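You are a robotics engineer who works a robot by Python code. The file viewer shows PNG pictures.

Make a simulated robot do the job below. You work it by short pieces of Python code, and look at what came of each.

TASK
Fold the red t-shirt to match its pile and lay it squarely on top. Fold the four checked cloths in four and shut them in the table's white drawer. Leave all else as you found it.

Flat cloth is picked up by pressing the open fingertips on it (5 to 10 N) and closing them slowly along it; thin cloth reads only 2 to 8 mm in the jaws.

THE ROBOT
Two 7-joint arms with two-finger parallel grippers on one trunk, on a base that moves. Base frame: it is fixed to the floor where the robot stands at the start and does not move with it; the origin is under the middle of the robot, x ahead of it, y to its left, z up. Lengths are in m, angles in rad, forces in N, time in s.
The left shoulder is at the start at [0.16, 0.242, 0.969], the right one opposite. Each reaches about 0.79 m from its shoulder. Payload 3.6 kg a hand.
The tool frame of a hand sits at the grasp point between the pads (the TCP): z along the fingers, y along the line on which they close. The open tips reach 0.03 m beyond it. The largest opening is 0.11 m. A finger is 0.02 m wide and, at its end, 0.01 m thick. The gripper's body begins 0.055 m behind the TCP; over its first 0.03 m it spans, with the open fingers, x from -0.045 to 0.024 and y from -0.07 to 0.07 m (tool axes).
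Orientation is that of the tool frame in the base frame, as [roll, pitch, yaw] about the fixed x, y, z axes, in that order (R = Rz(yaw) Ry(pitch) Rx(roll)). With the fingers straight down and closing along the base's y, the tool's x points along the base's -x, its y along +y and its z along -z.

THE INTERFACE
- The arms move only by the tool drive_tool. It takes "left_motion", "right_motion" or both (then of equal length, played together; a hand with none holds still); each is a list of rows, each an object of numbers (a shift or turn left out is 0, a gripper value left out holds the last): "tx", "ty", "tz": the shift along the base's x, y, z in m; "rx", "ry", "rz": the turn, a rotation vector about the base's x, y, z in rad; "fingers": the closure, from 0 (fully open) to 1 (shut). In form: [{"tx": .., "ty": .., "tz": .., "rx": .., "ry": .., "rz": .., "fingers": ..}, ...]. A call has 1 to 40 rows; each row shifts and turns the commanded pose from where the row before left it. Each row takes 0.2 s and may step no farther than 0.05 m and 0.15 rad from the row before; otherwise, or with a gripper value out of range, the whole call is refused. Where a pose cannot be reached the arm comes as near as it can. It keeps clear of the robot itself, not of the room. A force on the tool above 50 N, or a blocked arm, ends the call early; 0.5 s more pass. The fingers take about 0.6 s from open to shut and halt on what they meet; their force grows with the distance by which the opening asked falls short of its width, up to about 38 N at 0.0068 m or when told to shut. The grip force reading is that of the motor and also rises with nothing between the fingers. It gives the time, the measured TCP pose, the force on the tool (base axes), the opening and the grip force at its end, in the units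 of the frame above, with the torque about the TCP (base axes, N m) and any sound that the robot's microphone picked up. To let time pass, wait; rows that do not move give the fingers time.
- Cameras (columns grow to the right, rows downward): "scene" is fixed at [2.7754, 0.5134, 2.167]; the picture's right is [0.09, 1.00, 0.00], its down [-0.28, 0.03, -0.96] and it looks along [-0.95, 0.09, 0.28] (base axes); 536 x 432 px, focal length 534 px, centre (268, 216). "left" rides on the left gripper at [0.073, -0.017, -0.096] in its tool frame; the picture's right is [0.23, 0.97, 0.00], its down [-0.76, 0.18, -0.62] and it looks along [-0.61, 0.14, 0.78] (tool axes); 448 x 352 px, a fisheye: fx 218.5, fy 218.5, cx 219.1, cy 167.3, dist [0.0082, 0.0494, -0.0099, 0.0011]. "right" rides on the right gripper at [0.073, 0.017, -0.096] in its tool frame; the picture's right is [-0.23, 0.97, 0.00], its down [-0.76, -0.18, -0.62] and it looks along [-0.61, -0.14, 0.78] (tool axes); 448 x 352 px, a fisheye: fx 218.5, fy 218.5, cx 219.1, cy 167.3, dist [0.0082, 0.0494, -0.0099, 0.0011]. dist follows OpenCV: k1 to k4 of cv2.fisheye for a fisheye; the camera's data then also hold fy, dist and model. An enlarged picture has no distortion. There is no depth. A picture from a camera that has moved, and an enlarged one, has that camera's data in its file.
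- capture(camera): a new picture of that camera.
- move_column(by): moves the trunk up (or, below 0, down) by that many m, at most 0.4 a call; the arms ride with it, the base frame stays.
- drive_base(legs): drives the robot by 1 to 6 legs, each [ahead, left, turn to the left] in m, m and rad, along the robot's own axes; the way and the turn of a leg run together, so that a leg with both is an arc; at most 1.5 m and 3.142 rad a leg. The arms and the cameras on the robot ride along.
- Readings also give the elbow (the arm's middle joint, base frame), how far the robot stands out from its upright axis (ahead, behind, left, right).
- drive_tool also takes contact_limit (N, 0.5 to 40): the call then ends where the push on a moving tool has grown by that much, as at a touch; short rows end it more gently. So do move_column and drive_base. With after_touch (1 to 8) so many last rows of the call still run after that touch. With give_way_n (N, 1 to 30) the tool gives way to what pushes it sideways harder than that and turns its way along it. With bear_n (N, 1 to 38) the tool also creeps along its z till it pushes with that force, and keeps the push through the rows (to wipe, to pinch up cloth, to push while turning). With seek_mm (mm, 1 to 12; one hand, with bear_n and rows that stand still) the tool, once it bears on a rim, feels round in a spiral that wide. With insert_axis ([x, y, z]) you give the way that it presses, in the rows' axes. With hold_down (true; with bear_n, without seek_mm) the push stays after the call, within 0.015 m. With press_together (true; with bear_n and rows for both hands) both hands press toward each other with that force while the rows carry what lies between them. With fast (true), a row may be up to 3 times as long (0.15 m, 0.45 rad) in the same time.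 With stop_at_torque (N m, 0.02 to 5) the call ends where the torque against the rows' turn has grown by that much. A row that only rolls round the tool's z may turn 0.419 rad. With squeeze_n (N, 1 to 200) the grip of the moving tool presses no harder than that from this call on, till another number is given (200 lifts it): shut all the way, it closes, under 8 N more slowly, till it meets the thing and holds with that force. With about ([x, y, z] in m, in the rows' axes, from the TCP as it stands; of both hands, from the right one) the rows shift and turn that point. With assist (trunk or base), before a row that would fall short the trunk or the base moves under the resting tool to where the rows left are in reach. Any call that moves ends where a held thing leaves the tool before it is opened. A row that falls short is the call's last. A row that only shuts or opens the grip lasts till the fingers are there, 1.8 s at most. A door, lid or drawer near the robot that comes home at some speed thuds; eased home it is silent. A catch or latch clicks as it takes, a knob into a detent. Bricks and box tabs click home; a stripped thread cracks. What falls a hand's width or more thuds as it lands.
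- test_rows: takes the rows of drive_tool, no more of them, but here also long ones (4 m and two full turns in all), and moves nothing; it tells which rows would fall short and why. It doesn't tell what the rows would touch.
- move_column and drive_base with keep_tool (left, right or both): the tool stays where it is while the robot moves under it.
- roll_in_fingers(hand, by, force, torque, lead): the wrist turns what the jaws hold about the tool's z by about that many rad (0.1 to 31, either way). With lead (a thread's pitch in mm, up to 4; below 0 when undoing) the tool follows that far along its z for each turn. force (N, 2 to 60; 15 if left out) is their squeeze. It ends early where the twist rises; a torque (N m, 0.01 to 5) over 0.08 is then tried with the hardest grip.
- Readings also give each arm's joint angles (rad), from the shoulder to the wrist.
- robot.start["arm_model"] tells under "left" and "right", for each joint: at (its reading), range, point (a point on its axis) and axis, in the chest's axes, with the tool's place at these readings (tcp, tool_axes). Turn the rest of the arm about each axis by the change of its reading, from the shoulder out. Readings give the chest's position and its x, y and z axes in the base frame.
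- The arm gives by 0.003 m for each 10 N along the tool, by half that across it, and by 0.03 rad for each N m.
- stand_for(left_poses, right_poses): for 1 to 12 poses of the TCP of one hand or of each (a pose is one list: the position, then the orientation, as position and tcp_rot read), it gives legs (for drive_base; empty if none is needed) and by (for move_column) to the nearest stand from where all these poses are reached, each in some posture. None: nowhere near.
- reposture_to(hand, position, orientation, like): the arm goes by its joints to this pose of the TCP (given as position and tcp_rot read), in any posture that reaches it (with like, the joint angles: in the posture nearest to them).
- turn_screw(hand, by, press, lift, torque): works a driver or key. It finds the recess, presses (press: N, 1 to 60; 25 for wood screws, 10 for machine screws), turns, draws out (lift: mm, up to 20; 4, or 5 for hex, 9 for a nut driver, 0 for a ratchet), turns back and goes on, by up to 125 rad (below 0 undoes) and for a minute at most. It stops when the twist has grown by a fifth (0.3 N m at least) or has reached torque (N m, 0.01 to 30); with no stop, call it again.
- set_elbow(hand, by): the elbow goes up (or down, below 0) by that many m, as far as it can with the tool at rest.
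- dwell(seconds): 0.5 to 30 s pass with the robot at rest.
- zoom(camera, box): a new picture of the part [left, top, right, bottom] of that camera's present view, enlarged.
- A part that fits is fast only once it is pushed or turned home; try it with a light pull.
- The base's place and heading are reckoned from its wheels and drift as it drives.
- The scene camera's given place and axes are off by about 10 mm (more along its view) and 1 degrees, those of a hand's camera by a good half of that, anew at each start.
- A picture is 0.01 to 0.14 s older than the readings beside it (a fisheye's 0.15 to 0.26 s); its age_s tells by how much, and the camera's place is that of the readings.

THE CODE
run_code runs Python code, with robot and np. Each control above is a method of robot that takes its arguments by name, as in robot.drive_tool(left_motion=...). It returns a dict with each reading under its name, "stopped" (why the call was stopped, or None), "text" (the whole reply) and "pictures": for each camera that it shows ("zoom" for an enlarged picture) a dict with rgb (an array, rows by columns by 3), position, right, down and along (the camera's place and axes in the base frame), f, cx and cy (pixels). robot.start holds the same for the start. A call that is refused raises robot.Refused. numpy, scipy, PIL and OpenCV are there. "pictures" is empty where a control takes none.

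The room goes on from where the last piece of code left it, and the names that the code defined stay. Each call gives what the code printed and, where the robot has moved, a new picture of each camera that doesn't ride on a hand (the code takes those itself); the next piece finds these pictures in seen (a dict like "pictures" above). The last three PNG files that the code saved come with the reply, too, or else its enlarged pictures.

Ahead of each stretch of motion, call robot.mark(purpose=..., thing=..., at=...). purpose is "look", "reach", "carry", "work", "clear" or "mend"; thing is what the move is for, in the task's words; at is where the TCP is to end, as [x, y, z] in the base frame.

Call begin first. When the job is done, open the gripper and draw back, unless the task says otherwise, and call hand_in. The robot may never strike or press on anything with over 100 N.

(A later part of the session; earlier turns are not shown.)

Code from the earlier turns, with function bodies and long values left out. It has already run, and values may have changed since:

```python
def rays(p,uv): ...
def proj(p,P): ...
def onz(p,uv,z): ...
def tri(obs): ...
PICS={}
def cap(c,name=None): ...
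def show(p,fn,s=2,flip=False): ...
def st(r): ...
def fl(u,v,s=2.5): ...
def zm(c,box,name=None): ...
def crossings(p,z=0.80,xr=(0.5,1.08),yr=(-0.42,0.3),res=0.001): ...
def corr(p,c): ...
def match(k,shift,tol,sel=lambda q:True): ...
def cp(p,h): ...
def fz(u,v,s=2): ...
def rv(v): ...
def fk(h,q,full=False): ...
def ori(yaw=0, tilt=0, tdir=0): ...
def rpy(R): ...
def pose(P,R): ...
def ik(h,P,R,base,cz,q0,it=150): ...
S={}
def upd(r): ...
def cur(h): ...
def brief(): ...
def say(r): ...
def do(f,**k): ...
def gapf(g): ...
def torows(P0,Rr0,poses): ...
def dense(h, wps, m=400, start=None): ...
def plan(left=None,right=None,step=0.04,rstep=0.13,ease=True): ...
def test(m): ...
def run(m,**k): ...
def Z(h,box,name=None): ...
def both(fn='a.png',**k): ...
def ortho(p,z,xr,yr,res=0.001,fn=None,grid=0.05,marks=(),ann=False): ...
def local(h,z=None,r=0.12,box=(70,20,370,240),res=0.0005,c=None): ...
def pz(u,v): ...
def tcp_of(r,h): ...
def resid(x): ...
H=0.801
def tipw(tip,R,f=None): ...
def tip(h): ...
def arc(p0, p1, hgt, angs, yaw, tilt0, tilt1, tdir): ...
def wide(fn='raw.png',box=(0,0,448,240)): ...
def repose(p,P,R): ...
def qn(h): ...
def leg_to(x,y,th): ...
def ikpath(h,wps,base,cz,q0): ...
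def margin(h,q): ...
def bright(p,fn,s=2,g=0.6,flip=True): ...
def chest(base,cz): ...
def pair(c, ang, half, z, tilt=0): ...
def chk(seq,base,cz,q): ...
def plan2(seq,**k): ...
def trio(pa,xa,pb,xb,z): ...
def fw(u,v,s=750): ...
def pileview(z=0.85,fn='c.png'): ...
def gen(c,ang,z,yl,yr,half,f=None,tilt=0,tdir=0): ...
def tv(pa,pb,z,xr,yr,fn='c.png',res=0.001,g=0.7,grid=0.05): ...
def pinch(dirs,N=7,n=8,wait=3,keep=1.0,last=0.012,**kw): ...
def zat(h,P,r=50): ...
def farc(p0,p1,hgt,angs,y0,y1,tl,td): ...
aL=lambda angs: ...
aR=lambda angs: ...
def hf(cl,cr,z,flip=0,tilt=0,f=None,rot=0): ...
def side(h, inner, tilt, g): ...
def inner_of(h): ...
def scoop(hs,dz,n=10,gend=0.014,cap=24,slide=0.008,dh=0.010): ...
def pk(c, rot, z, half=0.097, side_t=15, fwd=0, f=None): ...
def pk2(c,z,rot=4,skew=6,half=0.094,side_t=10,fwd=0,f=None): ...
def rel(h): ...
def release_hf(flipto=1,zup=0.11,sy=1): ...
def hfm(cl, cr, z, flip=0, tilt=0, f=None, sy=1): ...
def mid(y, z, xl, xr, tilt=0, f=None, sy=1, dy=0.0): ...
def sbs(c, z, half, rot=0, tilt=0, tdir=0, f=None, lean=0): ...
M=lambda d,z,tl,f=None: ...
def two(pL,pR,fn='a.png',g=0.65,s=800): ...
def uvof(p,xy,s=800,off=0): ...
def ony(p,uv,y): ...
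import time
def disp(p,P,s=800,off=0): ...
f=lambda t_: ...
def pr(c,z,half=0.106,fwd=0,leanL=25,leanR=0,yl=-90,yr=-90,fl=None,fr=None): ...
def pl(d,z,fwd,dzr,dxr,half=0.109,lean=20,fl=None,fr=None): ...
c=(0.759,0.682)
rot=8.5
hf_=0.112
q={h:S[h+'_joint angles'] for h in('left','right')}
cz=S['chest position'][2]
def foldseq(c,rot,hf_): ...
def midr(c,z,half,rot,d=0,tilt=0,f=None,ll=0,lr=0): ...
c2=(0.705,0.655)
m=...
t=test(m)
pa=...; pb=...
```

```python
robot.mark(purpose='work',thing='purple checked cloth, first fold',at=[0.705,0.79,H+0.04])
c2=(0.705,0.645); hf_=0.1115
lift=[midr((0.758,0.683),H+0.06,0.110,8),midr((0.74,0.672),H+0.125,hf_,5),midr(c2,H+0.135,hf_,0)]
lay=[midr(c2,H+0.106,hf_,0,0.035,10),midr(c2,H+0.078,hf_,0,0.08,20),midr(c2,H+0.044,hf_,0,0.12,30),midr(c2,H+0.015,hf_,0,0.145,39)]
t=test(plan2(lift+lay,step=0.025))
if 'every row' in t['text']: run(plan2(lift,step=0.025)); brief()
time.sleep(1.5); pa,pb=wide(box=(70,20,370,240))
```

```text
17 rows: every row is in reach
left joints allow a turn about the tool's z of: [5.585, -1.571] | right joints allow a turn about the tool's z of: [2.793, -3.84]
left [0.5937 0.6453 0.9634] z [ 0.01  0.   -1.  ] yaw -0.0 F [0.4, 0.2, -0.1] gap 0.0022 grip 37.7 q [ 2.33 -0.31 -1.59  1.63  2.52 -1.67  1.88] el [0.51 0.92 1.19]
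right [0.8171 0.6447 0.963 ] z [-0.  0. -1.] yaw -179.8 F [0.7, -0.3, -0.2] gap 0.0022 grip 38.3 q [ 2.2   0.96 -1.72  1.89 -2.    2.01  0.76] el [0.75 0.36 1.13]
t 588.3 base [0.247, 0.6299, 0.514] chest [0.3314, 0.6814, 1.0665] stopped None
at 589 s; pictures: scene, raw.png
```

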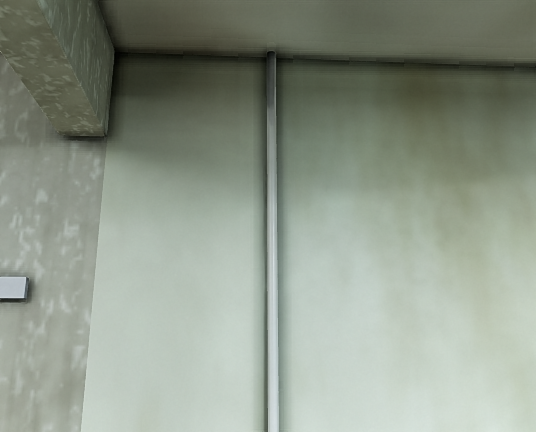

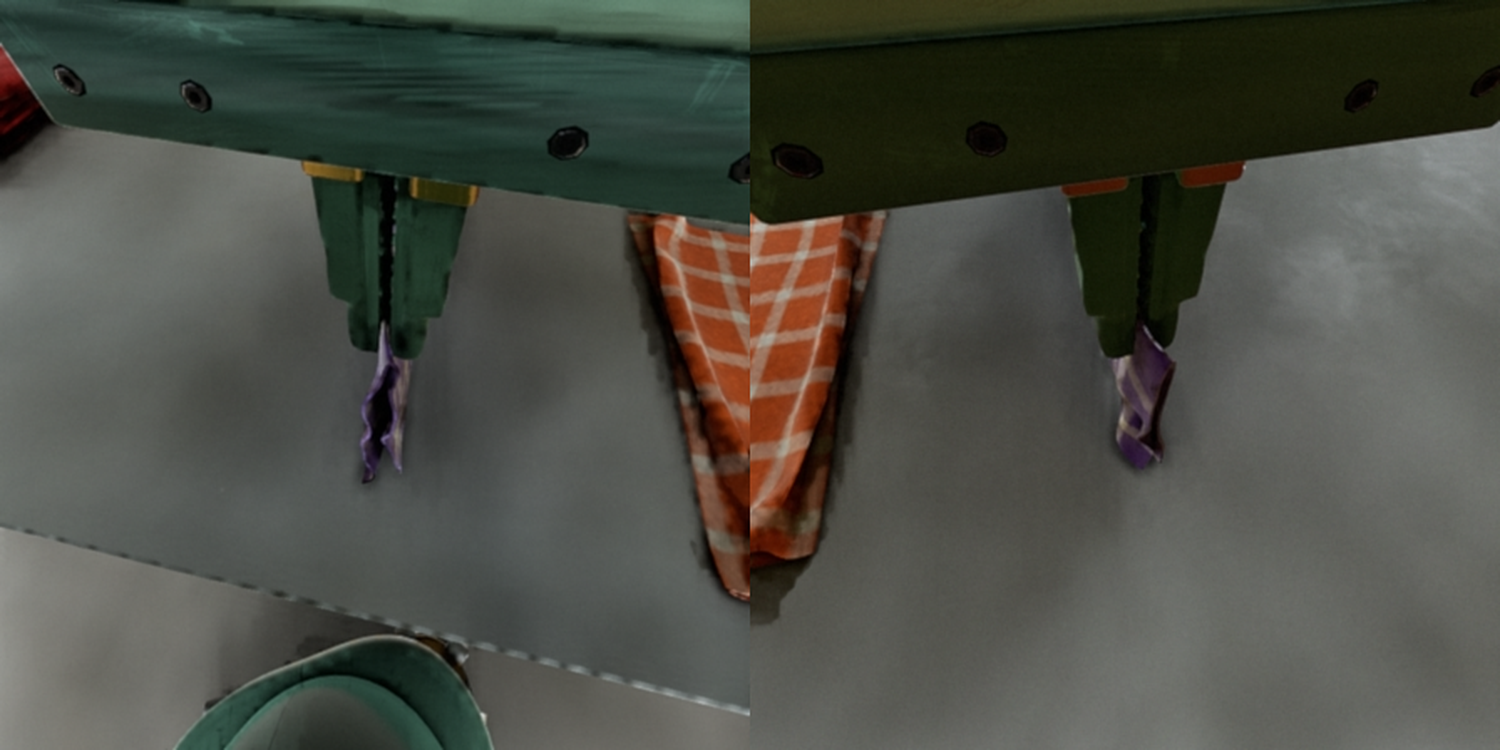

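```python
run(plan2(lay,step=0.022,rstep=0.1)); brief()
pa,pb=both('a.png',r=0.16,res=0.0005)
robot.mark(purpose='clear',thing='purple checked cloth',at=[0.70,0.80,H+0.18])
f=gapf(0.026)
rel=[midr(c2,H+0.022,hf_,0,0.141,39,f),midr(c2,H+0.026,hf_,0,0.16,36,f),midr(c2,H+0.045,hf_,0,0.185,26,f),midr(c2,H+0.16,hf_+0.01,0,0.15,8,gapf(0.04))]
t=test(plan2(rel,step=0.02))
```

```text
left joints allow a turn about the tool's z of: [4.887, -2.618] | right joints allow a turn about the tool's z of: [2.793, -3.491]
left [0.5935 0.8098 0.8397] z [-0.   -0.63 -0.78] yaw 0.1 F [0.0, 0.6, 1.0] gap 0.0022 grip 38.0 q [ 1.57  0.52 -1.5   2.01  2.09 -1.25  1.21] el [0.41 1.15 0.98]
right [0.8163 0.81   0.8395] z [-0.   -0.63 -0.78] yaw 179.7 F [1.1, 0.1, -0.5] gap 0.0022 grip 37.7 q [ 1.96 -0.09 -2.22  0.81 -2.08  2.36  0.4 ] el [0.71 0.68 1.08]
t 591.5 base [0.247, 0.63, 0.514] chest [0.3317, 0.6819, 1.0655] stopped None
11 rows: every row is in reach
at 592 s; pictures: scene, a.png, raw.png
```

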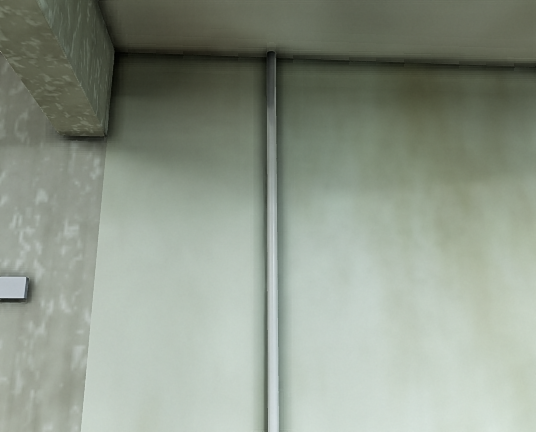

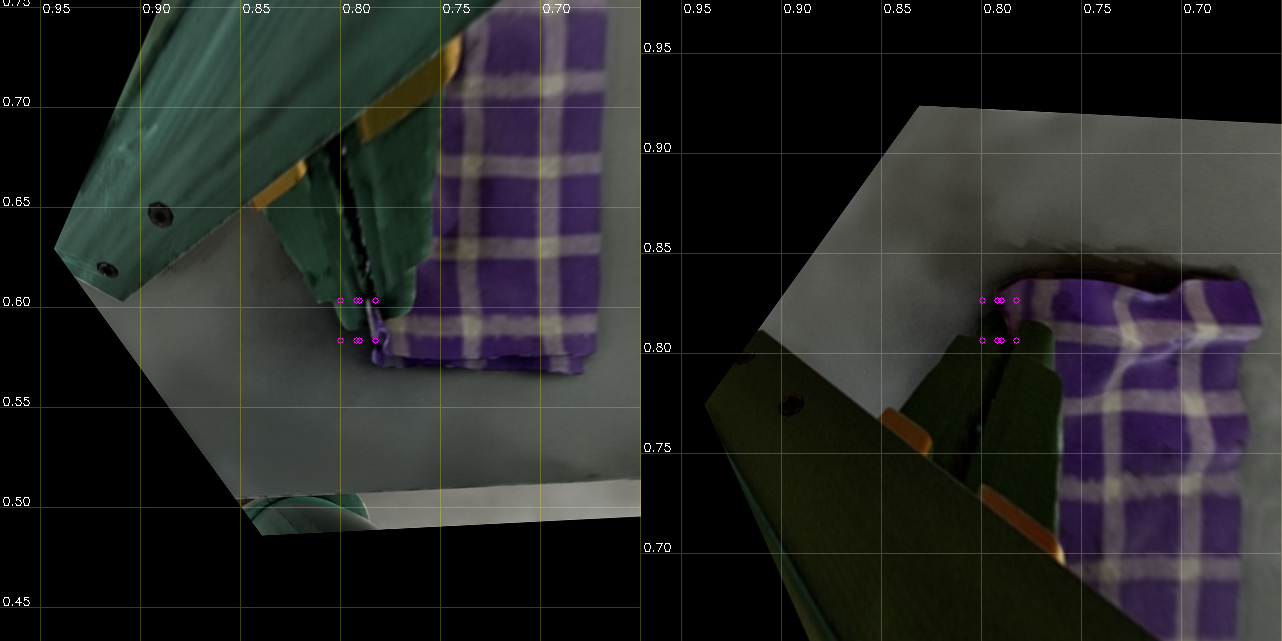

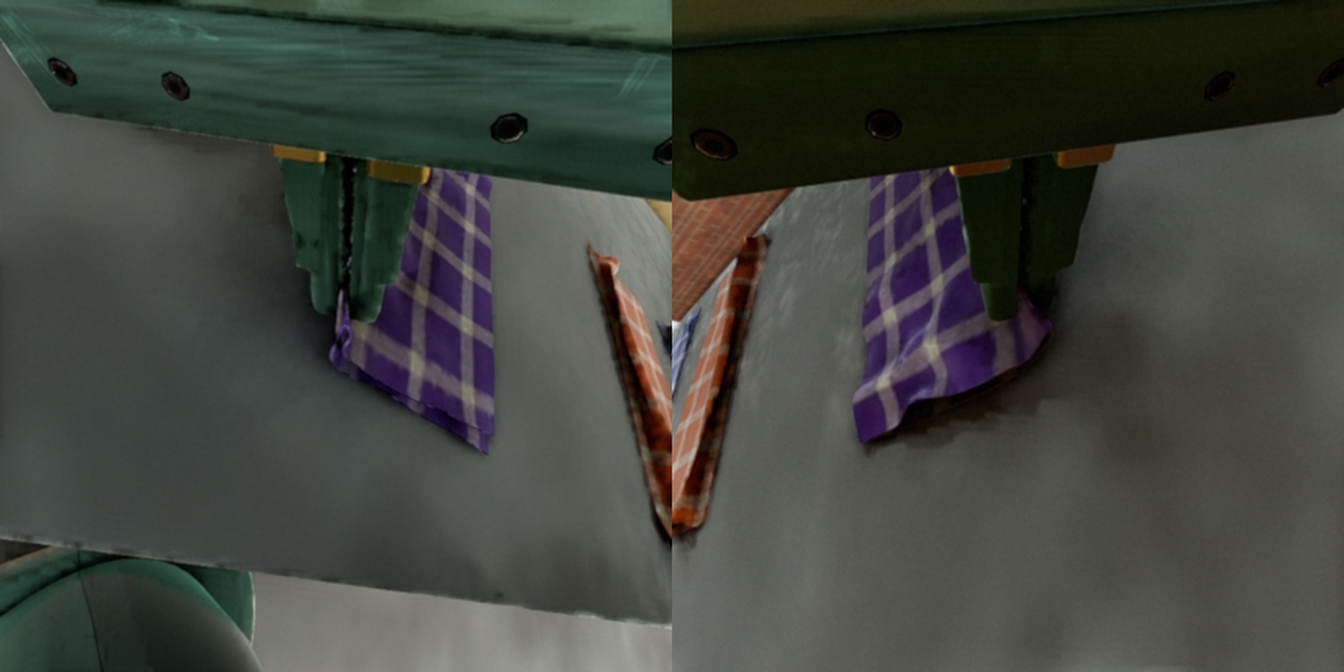

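```python
run(plan2(rel,step=0.02)); brief()
time.sleep(0.5); pa,pb=wide(); tv(pa,pb,H,(0.5,0.95),(0.3,0.9),'c.png',res=0.0008)
q={h:S[h+'_joint angles'] for h in('left','right')}; cz=S['chest position'][2]
for b in((-0.2,0.12,0.0),(-0.15,0.05,0.0),(-0.15,0.15,0.0)):
  for yaw in(-90,90):
    for tl in(70,85):
        o=ikpath('right',[(np.array([b[0]+0.5,-0.09,0.9]),ori(yaw,45,0),None)]+[(np.array([x,-0.09,0.733]),ori(yaw,tl,0),None) for x in(0.40,0.485,0.35,0.2)],b,cz,q['right'])
        print(b,yaw,tl,[(float(round(v[0],3)),float(round(margin('right',v[1]),2))) for v in o],o[-1][1].round(2))
```

```text
left joints allow a turn about the tool's z of: [5.585, -1.92] | right joints allow a turn about the tool's z of: [2.793, -3.665]
left [0.5831 0.7986 0.9906] z [ 0.   -0.14 -0.99] yaw -0.0 F [0.1, 0.2, 0.2] gap 0.0403 grip 0.1 q [ 2.26  0.26 -1.57  1.98  2.52 -1.65  1.69] el [0.45 1.08 1.18]
right [0.8263 0.7988 0.9901] z [ 0.   -0.14 -0.99] yaw -179.8 F [0.1, -0.3, -0.5] gap 0.0411 grip 0.1 q [ 2.23  0.36 -1.8   1.3  -1.97  2.14  0.67] el [0.75 0.55 1.16]
t 594.6 base [0.247, 0.63, 0.514] chest [0.3318, 0.6817, 1.0655] stopped None
(-0.2, 0.12, 0.0) -90 70 [(0.0, 0.02), (0.139, 0.02), (0.107, 0.02), (0.154, 0.02), (0.148, 0.02)] [ 2.29 -0.38 -2.55  2.49 -2.84  1.98  0.94]
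(-0.2, 0.12, 0.0) -90 85 [(0.0, 0.02), (0.197, 0.02), (0.168, 0.02), (0.204, 0.02), (0.188, 0.02)] [ 2.31 -0.38 -2.55  2.46 -2.84  2.1   0.92]
(-0.2, 0.12, 0.0) 90 70 [(0.0, 0.02), (0.15, 0.02), (0.116, 0.02), (0.168, 0.02), (0.219, 0.02)] [ 2.35  1.01 -2.44  2.49 -2.84  1.19  2.98]
(-0.2, 0.12, 0.0) 90 85 [(0.0, 0.02), (0.218, 0.02), (0.184, 0.02), (0.235, 0.02), (0.404, 0.02)] [ 2.95  1.33 -2.55  2.49 -2.84  0.44  2.98]
(-0.15, 0.05, 0.0) -90 70 [(0.0, 0.08), (0.124, 0.02), (0.106, 0.02), (0.123, 0.02), (0.13, 0.02)] [ 2.22 -0.38 -2.55  2.43 -2.84  1.93  0.92]
(-0.15, 0.05, 0.0) -90 85 [(0.0, 0.08), (0.169, 0.02), (0.163, 0.02), (0.162, 0.02), (0.182, 0.02)] [ 2.24 -0.38 -2.55  2.4  -2.84  2.06  0.89]
(-0.15, 0.05, 0.0) 90 70 [(0.004, 0.02), (0.168, 0.02), (0.136, 0.02), (0.186, 0.02), (0.235, 0.02)] [ 2.14  0.33 -2.05  2.49 -2.84  2.    2.98]
(-0.15, 0.05, 0.0) 90 85 [(0.004, 0.02), (0.235, 0.02), (0.204, 0.02), (0.25, 0.02), (0.281, 0.02)] [ 2.22 -0.38 -2.13  2.21 -2.84  2.51  2.98]
(-0.15, 0.15, 0.0) -90 70 [(0.001, 0.02), (0.163, 0.02), (0.132, 0.02), (0.177, 0.02), (0.167, 0.02)] [ 2.18 -0.38 -2.55  2.49 -2.84  2.1   0.92]
(-0.15, 0.15, 0.0) -90 85 [(0.001, 0.02), (0.219, 0.02), (0.195, 0.02), (0.212, 0.02), (0.205, 0.02)] [ 2.22 -0.38 -2.55  2.49 -2.84  2.22  0.92]
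(-0.15, 0.15, 0.0) 90 70 [(0.001, 0.02), (0.165, 0.02), (0.134, 0.02), (0.183, 0.02), (0.236, 0.02)] [ 2.38  1.15 -2.55  2.49 -2.84  1.07  2.98]
(-0.15, 0.15, 0.0) 90 85 [(0.001, 0.02), (0.284, 0.02), (0.201, 0.02), (0.246, 0.02), (0.297, 0.02)] [ 2.45  1.29 -2.55  2.49 -2.84  0.94  2.98]
at 595 s; pictures: scene, raw.png, c.png
```

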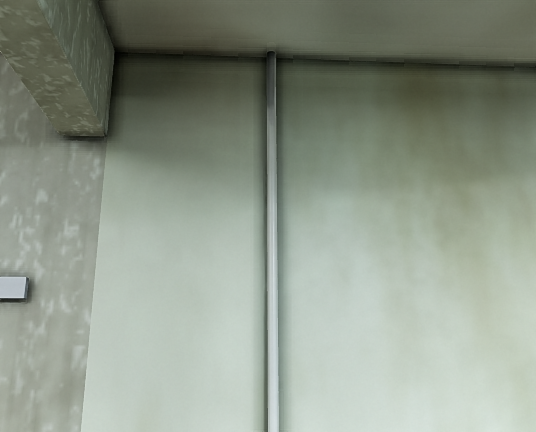

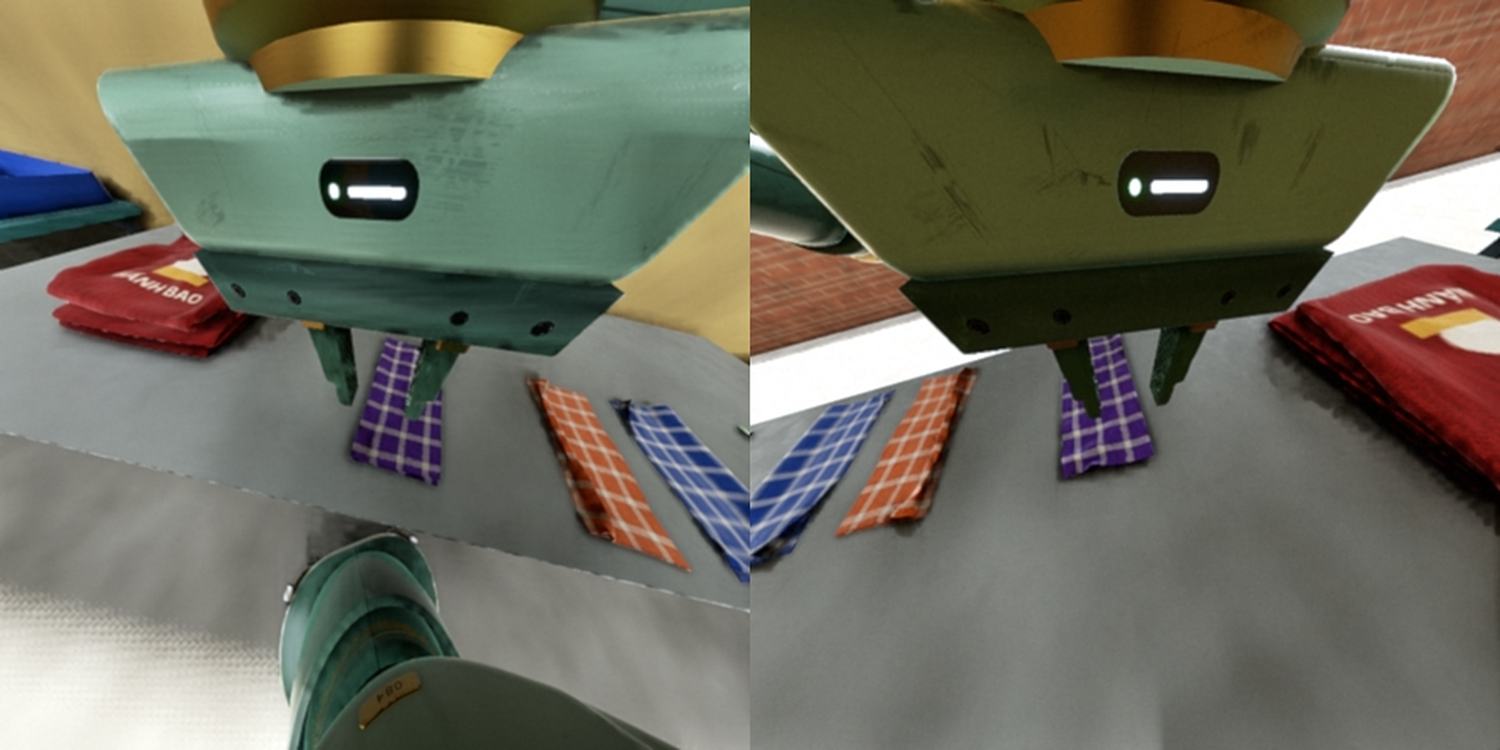

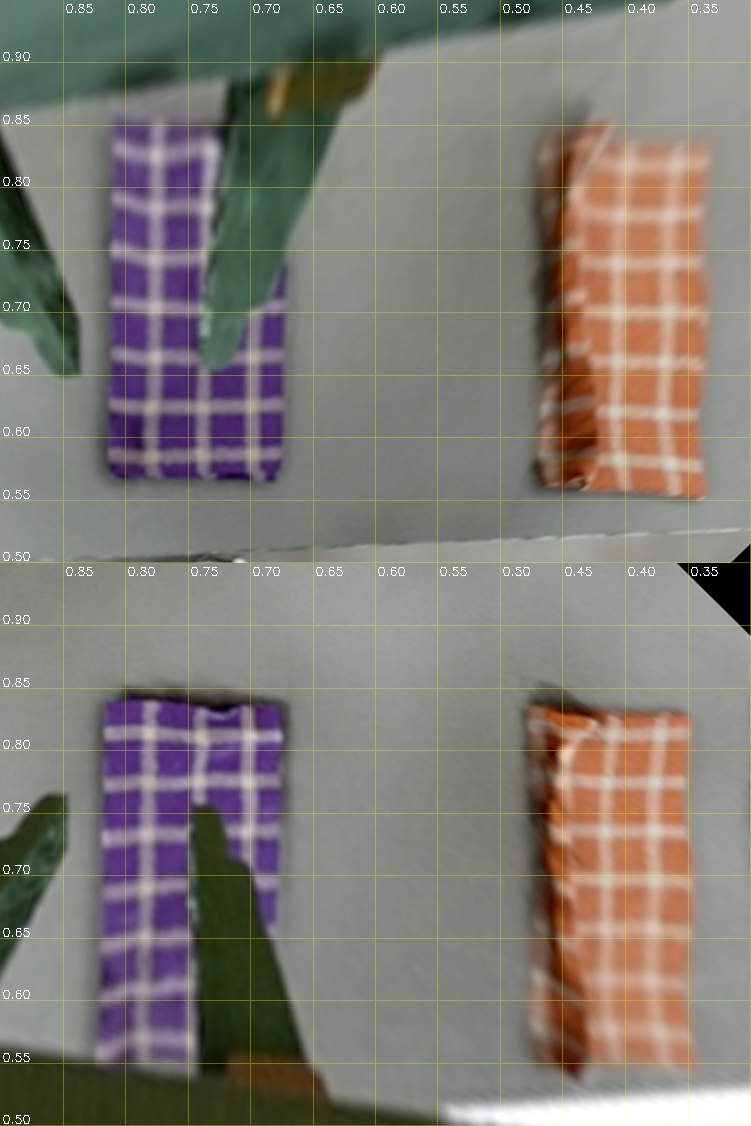

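```python
pL=zat('left',[0.69,0.42,H],r=50); pR=zat('right',[0.69,0.42,H],r=50); two(pL,pR,g=0.6,s=750)
def virt(w,b):
    # pose w as seen from the stand b, put before the robot as it stands now
    bx,by,bt=S['robot x, y, heading']; Rz=rv([0,0,bt-b[2]])
    P=Rz@(np.array(w[0])-[b[0],b[1],0])+[bx,by,0]
    return (P,Rz@w[1],w[2])
def vtest(b,left=None,right=None,step=0.05,rstep=0.15):
    m=plan(left=None if left is None else [virt(w,b) for w in left],right=None if right is None else [virt(w,b) for w in right],step=step*2,rstep=rstep*2)
    return test(m)
for b in((-0.2,0.12,0.0),(-0.25,0.0,0.0)):
  for h,yaw in(('right',-90),('right',90),('left',-90),('left',90)):
    for tl in(50,70):
        bb=b if h=='right' else (b[0],-0.18-b[1],0)
        wp=[(np.array([bb[0]+0.55,-0.09,0.92]),ori(yaw,30,0),None)]+[(np.array([x,-0.09,0.733]),ori(yaw,tl,0),None) for x in(0.40,0.485,0.35,0.2)]
        print(bb,h,yaw,tl,end=' '); vtest(bb,**{h:wp})
```

```text
(-0.2, 0.12, 0.0) right -90 50 14 rows: right hand would fall short: row 10, 11, 12, 13, 14 (row 10: joint 5 at its end (1 is at the shoulder); short by 0.081 m and 0.157 rad; another posture of the arm reaches the last pose; with assist the robot looks for a place from which the rows are in reach)
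(-0.2, 0.12, 0.0) right -90 70 15 rows: right hand would fall short: row 9, 10, 11, 12, 13, 14, 15 (row 9: joint 5 at its end (1 is at the shoulder); short by 0.006 m and 0.017 rad; another posture of the arm reaches the last pose; with assist the robot looks for a place from which the rows are in reach)
(-0.2, 0.12, 0.0) right 90 50 11 rows: right hand would fall short: row 6, 7, 8, 9, 10, 11 (row 6: joint 5, 7 at its end (1 is at the shoulder); short by 0.009 m and 0.017 rad; another posture of the arm reaches the last pose; with assist the robot looks for a place from which the rows are in reach)
(-0.2, 0.12, 0.0) right 90 70 12 rows: right hand would fall short: row 6, 7, 8, 9, 10, 11, 12 (row 6: joint 5, 7 at its end (1 is at the shoulder); short by 0.013 m and 0.052 rad; another posture of the arm reaches the last pose; with assist the robot looks for a place from which the rows are in reach)
(-0.2, -0.3, 0) left -90 50 11 rows: every row is in reach
(-0.2, -0.3, 0) left -90 70 12 rows: every row is in reach
(-0.2, -0.3, 0) left 90 50 14 rows: left hand would fall short: row 8, 9, 10, 11, 12, 13, 14 (row 8: joint 3, 7 at its end (1 is at the shoulder); short by 0.043 m and 0.209 rad; another posture of the arm reaches the last pose; with assist the robot looks for a place from which the rows are in reach)
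(-0.2, -0.3, 0) left 90 70 15 rows: left hand would fall short: row 8, 9, 10, 11, 12, 13, 14, 15 (row 8: joint 3, 7 at its end (1 is at the shoulder); short by 0.013 m and 0.192 rad; another posture of the arm reaches the last pose; with assist the robot looks for a place from which the rows are in reach)
(-0.25, 0.0, 0.0) right -90 50 14 rows: right hand would fall short: row 12, 13, 14 (row 12: joint 3, 5 at its end (1 is at the shoulder); short by 0.051 m and 0.017 rad; another posture of the arm reaches the last pose; with assist the robot looks for a place from which the rows are in reach)
(-0.25, 0.0, 0.0) right -90 70 15 rows: right hand would fall short: row 10, 11, 12, 13, 14, 15 (row 10: joint 3, 5 at its end (1 is at the shoulder); short by 0.059 m and 0.157 rad; another posture of the arm reaches the last pose; with assist the robot looks for a place from which the rows are in reach)
(-0.25, 0.0, 0.0) right 90 50 11 rows: right hand would fall short: row 7, 8, 9, 10, 11 (row 7: joint 5, 7 at its end (1 is at the shoulder); short by 0.077 m and 0.122 rad; another posture of the arm reaches the last pose; with assist the robot looks for a place from which the rows are in reach)
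(-0.25, 0.0, 0.0) right 90 70 12 rows: right hand would fall short: row 6, 7, 8, 9, 10, 11, 12 (row 6: joint 5, 7 at its end (1 is at the shoulder); short by 0.011 m and 0.035 rad; another posture of the arm reaches the last pose; with assist the robot looks for a place from which the rows are in reach)
(-0.25, -0.18, 0) left -90 50 11 rows: every row is in reach
(-0.25, -0.18, 0) left -90 70 12 rows: every row is in reach
(-0.25, -0.18, 0) left 90 50 14 rows: left hand would fall short: row 7, 8, 9, 10, 11, 12, 13, 14 (row 7: joint 3, 7 at its end (1 is at the shoulder); short by 0.009 m and 0.105 rad; another posture of the arm reaches the last pose; with assist the robot looks for a place from which the rows are in reach)
(-0.25, -0.18, 0) left 90 70 15 rows: left hand would fall short: row 8, 9, 10, 11, 12, 13, 14, 15 (row 8: joint 3, 7 at its end (1 is at the shoulder); short by 0.025 m and 0.279 rad; another posture of the arm reaches the last pose; with assist the robot looks for a place from which the rows are in reach)
at 595 s; pictures: scene, a.png
```

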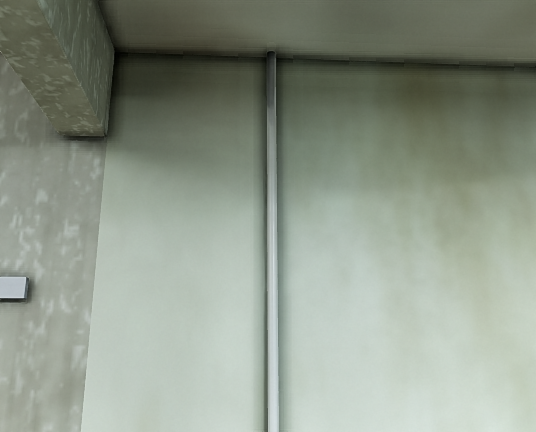

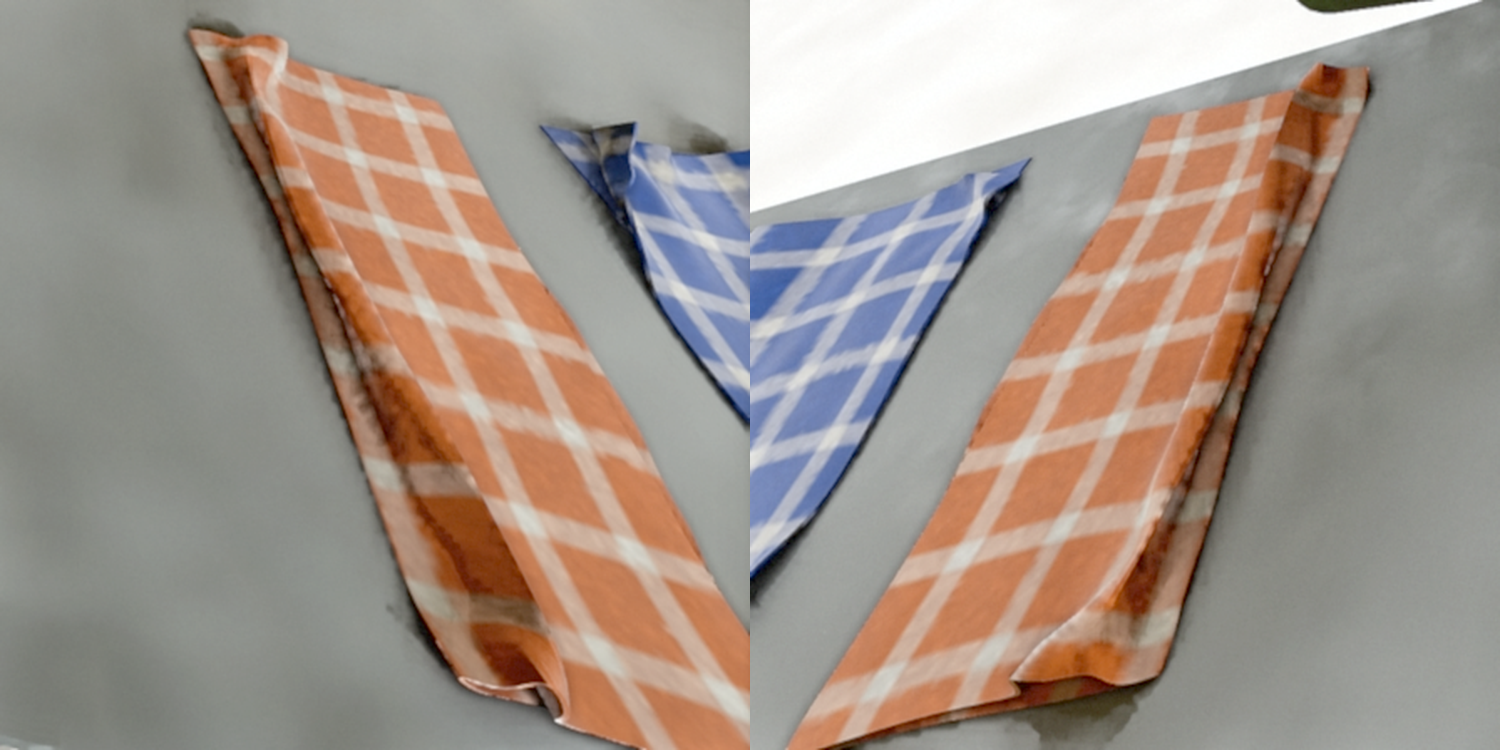

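```python
for bb in((-0.22,-0.14,0),(-0.18,-0.16,0)):
    wp=[(np.array([bb[0]+0.55,-0.09,0.92]),ori(-90,30,0),None)]+[(np.array([x,-0.09,0.733]),ori(-90,70,0),None) for x in(0.40,0.485,0.35,0.18)]
    vtest(bb,left=wp,right=[(np.array([bb[0]+0.52,bb[1]-0.28,1.05]),ori(130,10,60),None)])
robot.mark(purpose='reach',thing='handle of the white drawer',at=[0.485,-0.09,0.733])
do('drive_base',legs=[leg_to(-0.22,-0.14,0.0)]); brief()
time.sleep(0.5); pa,pb=wide()
```

```text
12 rows: every row is in reach
12 rows: left hand would fall short: row 12 (row 12: the arm would meet the robot's body; short by 0.03 m and 0.0 rad; the last pose is in reach with the trunk moved by 0.05 m; with assist the robot looks for a place from which the rows are in reach)
left [ 0.1607 -0.1601  0.9907] z [-0.07 -0.13 -0.99] yaw -30.3 F [0.5, 0.1, 0.3] gap 0.0403 grip 0.0 q [ 2.26  0.25 -1.57  1.97  2.52 -1.65  1.69] el [0.19 0.15 1.18]
right [ 0.3713 -0.2817  0.9901] z [-0.07 -0.12 -0.99] yaw 150.0 F [0.7, -0.3, -0.4] gap 0.0411 grip 0.0 q [ 2.23  0.37 -1.79  1.31 -1.97  2.13  0.68] el [ 0.18 -0.47  1.16]
t 600.3 base [-0.2185, -0.136, -0.012] chest [-0.1157, -0.1342, 1.0654] stopped None
at 600 s; pictures: scene, raw.png
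```

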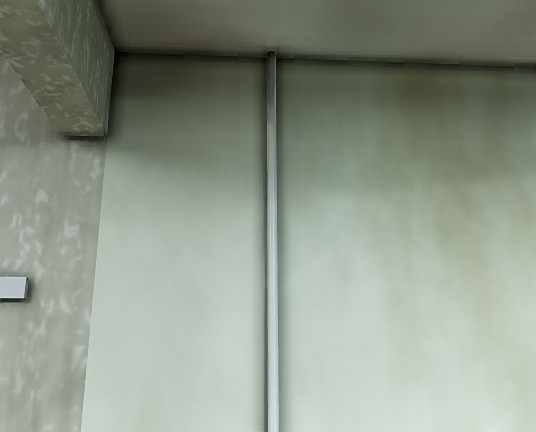

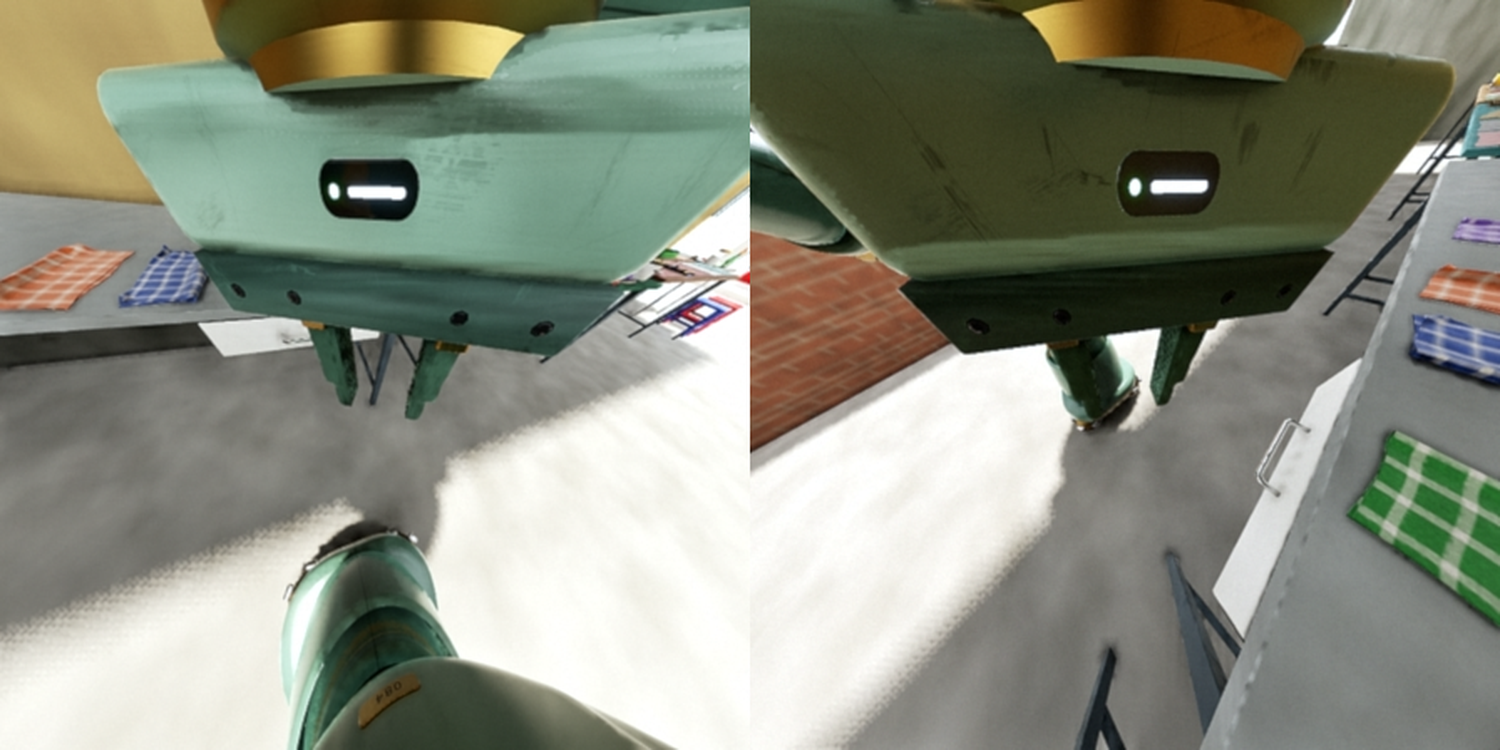

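```python
pH=zat('right',[0.48,-0.08,0.73],r=40)
m=plan(left=[(np.array([0.29,-0.10,0.90]),ori(-70,35,0),gapf(0.05)),(np.array([0.375,-0.085,0.77]),ori(-90,70,0),gapf(0.055))],step=0.04,rstep=0.14); t=test(m)
if 'every row' in t['text']: run(m); brief()
time.sleep(0.5)
pL=zat('left',[0.48,-0.08,0.73],r=80); pR=zat('right',[0.48,-0.08,0.73],r=40); two(pL,pR,g=1.2)
pa,pb=wide()
```

```text
14 rows: every row is in reach
left joints allow a turn about the tool's z of: [4.538, -3.665]
left [ 0.3748 -0.0854  0.7697] z [ 0.94 -0.   -0.34] yaw -89.7 F [2.9, -0.8, -0.4] gap 0.0533 grip 0.1 q [ 1.7   0.25 -2.17  1.83  0.61 -1.84  1.17] el [0.21 0.15 1.  ]
right [ 0.3713 -0.2816  0.9905] z [-0.07 -0.12 -0.99] yaw 150.0 F [0.7, -0.5, -0.3] gap 0.0411 grip 0.1 q [ 2.23  0.37 -1.79  1.31 -1.97  2.13  0.68] el [ 0.18 -0.47  1.16]
t 603.5 base [-0.2183, -0.1358, -0.012] chest [-0.1156, -0.1343, 1.065] stopped None
at 603 s; pictures: scene, a.png, raw.png
```

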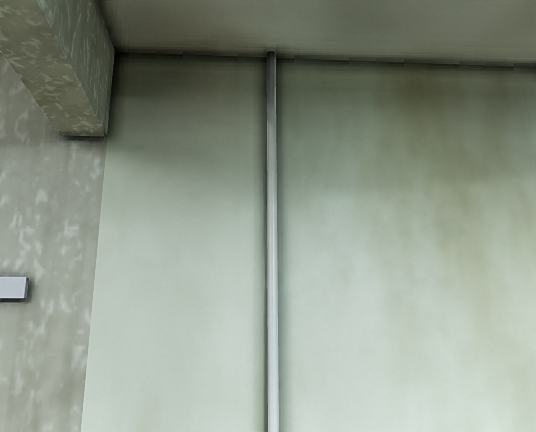

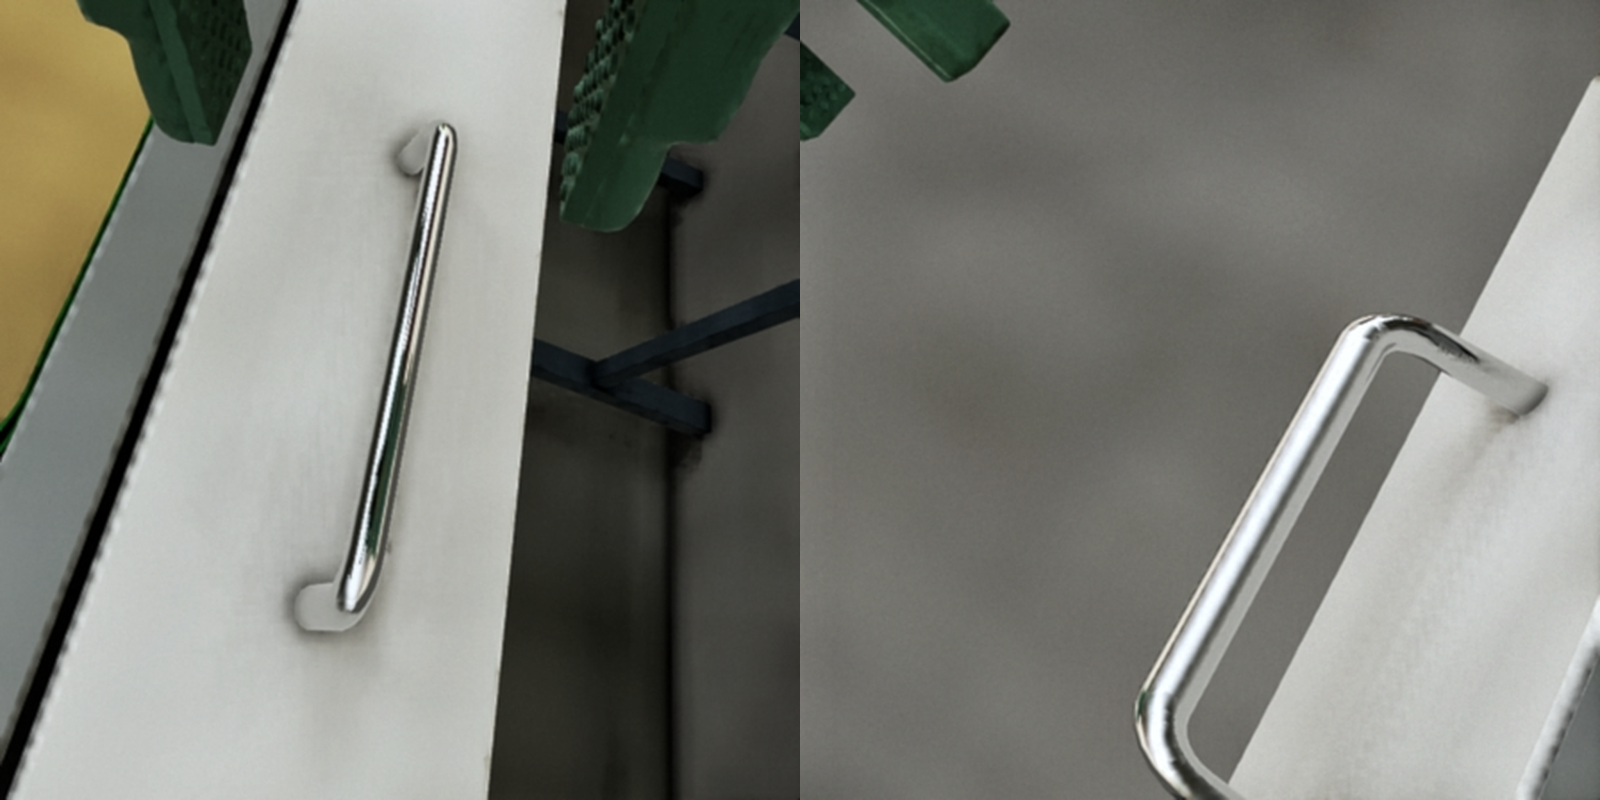

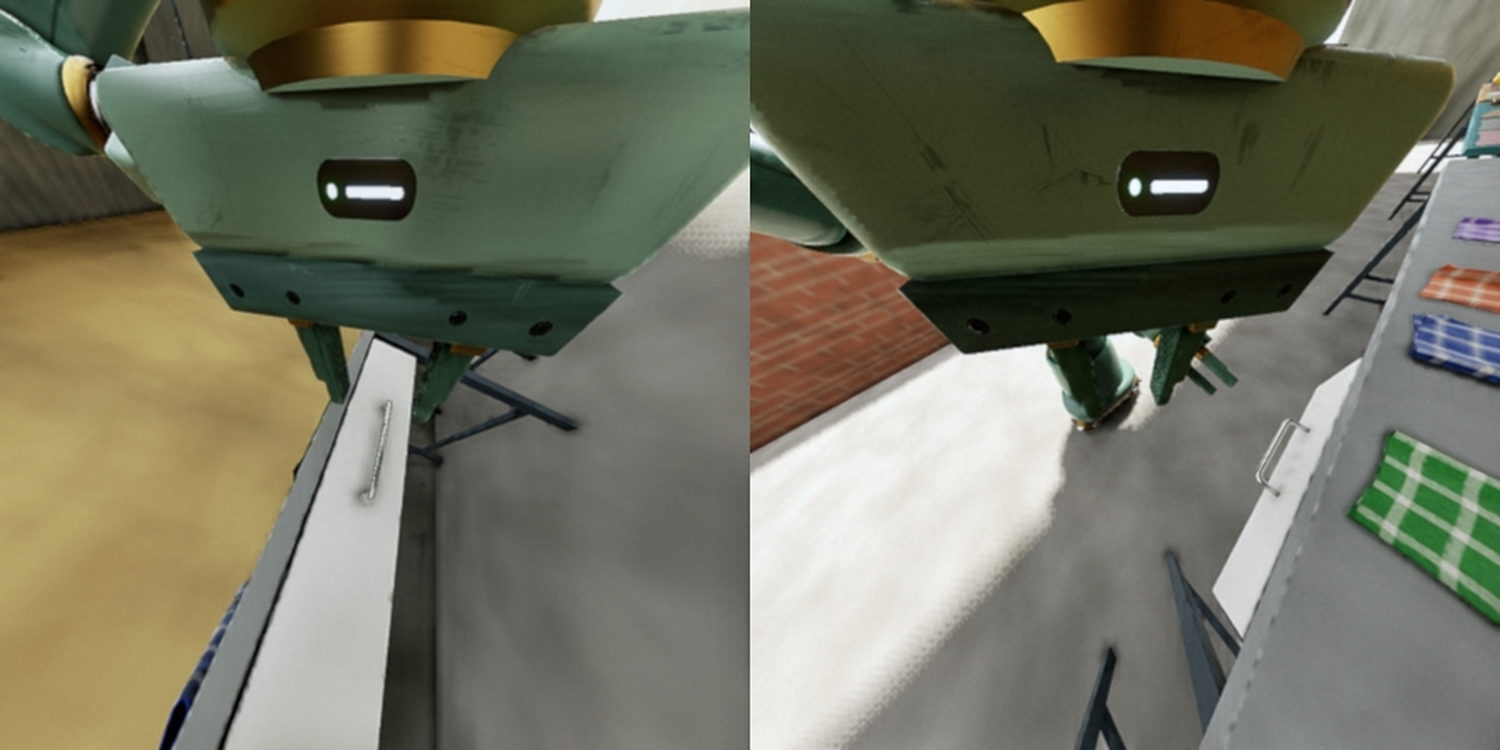

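```python
for nm,a,b in [('left bend',(356,590),(1372,338)),('right bend',(443,135),(1160,715)),('left foot',(312,607),(1527,398))]:
    print(nm,tri([(pL,uvof(pL,a)),(pR,uvof(pR,b,off=800))]))
def onx(p,uv,x):
    d=rays(p,uv)[0]; return p['position']+d*(x-p['position'][0])/d[0]
for xf in(0.515,0.525):
  print(xf)
  for nm,xy in dict(footL=(312,607),footR=(410,158),top1=(298,0),top2=(8,800),bot1=(566,0),bot2=(490,800)).items(): print(' ',nm,onx(pL,uvof(pL,xy),xf).round(3))
tv(None,pb,H,(0.45,0.9),(-0.4,0.5),'c.png',res=0.001)
```

```text
left bend (array([ 0.523 , -0.0294,  0.7148]), [0.0039, 0.0039])
right bend (array([ 0.5227, -0.1562,  0.7165]), [0.0041, 0.0041])
left foot (array([ 0.5535, -0.0244,  0.7171]), [0.0053, 0.0053])
0.515
  footL [ 0.515 -0.026  0.724]
  footR [ 0.515 -0.143  0.725]
  top1 [ 0.515 -0.184  0.775]
  top2 [0.515 0.017 0.774]
  bot1 [ 0.515 -0.231  0.679]
  bot2 [ 0.515 -0.003  0.675]
0.525
  footL [ 0.525 -0.027  0.721]
  footR [ 0.525 -0.149  0.723]
  top1 [ 0.525 -0.191  0.775]
  top2 [0.525 0.018 0.773]
  bot1 [ 0.525 -0.241  0.675]
  bot2 [ 0.525 -0.002  0.67 ]
at 603 s; pictures: c.png
```

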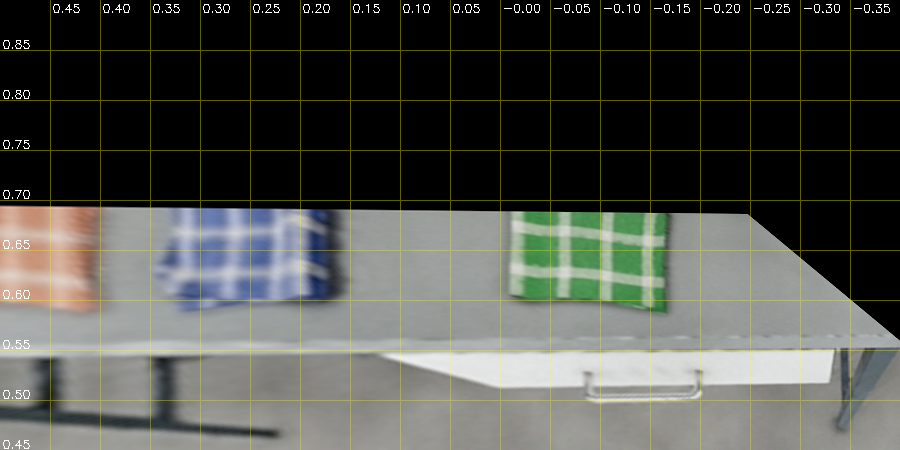

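```python
PICS['hL1']=pL; RH=ori(-90,78,0); BAR=np.array([0.522,-0.093,0.716])
m=plan(left=[(BAR-0.06*RH[:,2],RH,gapf(0.042))],step=0.03); t=test(m)
if 'every row' in t['text']: run(m); brief()
time.sleep(0.5)
pL2=zat('left',BAR+[0.01,0.015,0],r=100); pR2=zat('right',BAR,r=45); two(pL2,pR2,g=1.2)
```

```text
5 rows: every row is in reach
left joints allow a turn about the tool's z of: [4.363, -3.316]
left [ 0.4632 -0.0925  0.7288] z [ 0.98  0.01 -0.21] yaw -89.6 F [2.9, -0.6, -0.5] gap 0.0434 grip 0.0 q [ 1.56  0.12 -2.17  1.3   0.31 -1.52  1.09] el [0.2  0.12 0.95]
right [ 0.3711 -0.2816  0.9906] z [-0.07 -0.12 -0.99] yaw 150.0 F [0.6, -0.6, -0.2] gap 0.0411 grip 0.0 q [ 2.23  0.37 -1.79  1.31 -1.97  2.13  0.68] el [ 0.18 -0.47  1.16]
t 605.0 base [-0.2183, -0.1358, -0.012] chest [-0.1161, -0.1342, 1.0655] stopped None
at 605 s; pictures: scene, a.png
```

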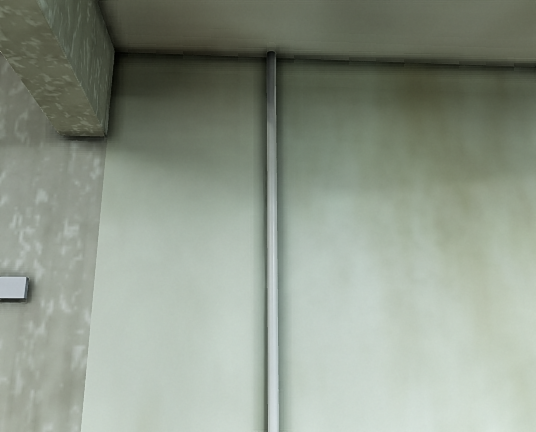

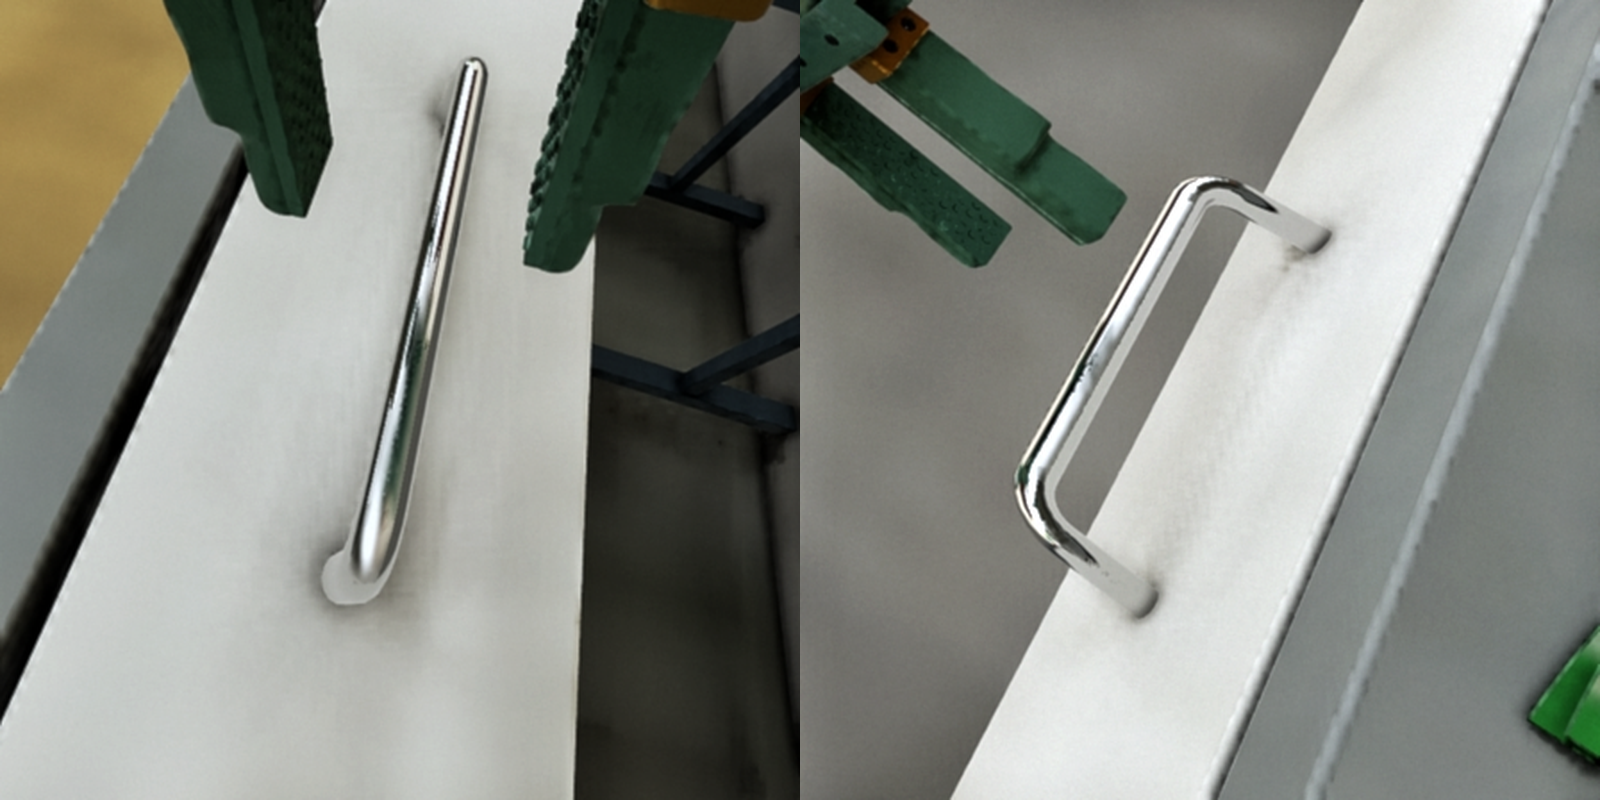

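```python
print(tri([(pL,uvof(pL,(443,135))),(pL2,uvof(pL2,(474,72)))]),tri([(pL,uvof(pL,(410,158))),(pL2,uvof(pL2,(452,112)))]))
for nm,a,b in [('left bend',(374,555),(1196,195)),('right bend',(474,72),(1034,492)),('left foot',(345,578),(1318,238)),('right foot',(452,112),(1142,601)),('upper tip',(305,215),(1126,197)),('lower tip',(525,262),(1011,227))]:
    print(nm,tri([(pL2,uvof(pL2,a)),(pR2,uvof(pR2,b,off=800))]))
P,R=cur('left'); g=S['left_finger_gap']/2
print(np.array([P+R@np.array([0.008,sy*g,0.03]) for sy in(-1,1)]).round(4))
```

```text
(array([ 0.5319, -0.1658,  0.7113]), [0.0003, 0.0003]) (array([ 0.5627, -0.1704,  0.7121]), [0.0003, 0.0003])
left bend (array([ 0.5235, -0.0284,  0.7137]), [0.0034, 0.0034])
right bend (array([ 0.5248, -0.156 ,  0.714 ]), [0.0028, 0.0028])
left foot (array([ 0.5544, -0.0228,  0.716 ]), [0.0058, 0.0058])
right foot (array([ 0.5565, -0.1627,  0.7142]), [0.003, 0.003])
upper tip (array([ 0.4977, -0.0765,  0.7492]), [0.0075, 0.0075])
lower tip (array([ 0.485 , -0.0764,  0.7039]), [0.0051, 0.0051])
[[ 0.488  -0.0843  0.7013]
 [ 0.497  -0.0843  0.7438]]
at 605 s; pictures: none, as the robot has not moved
```

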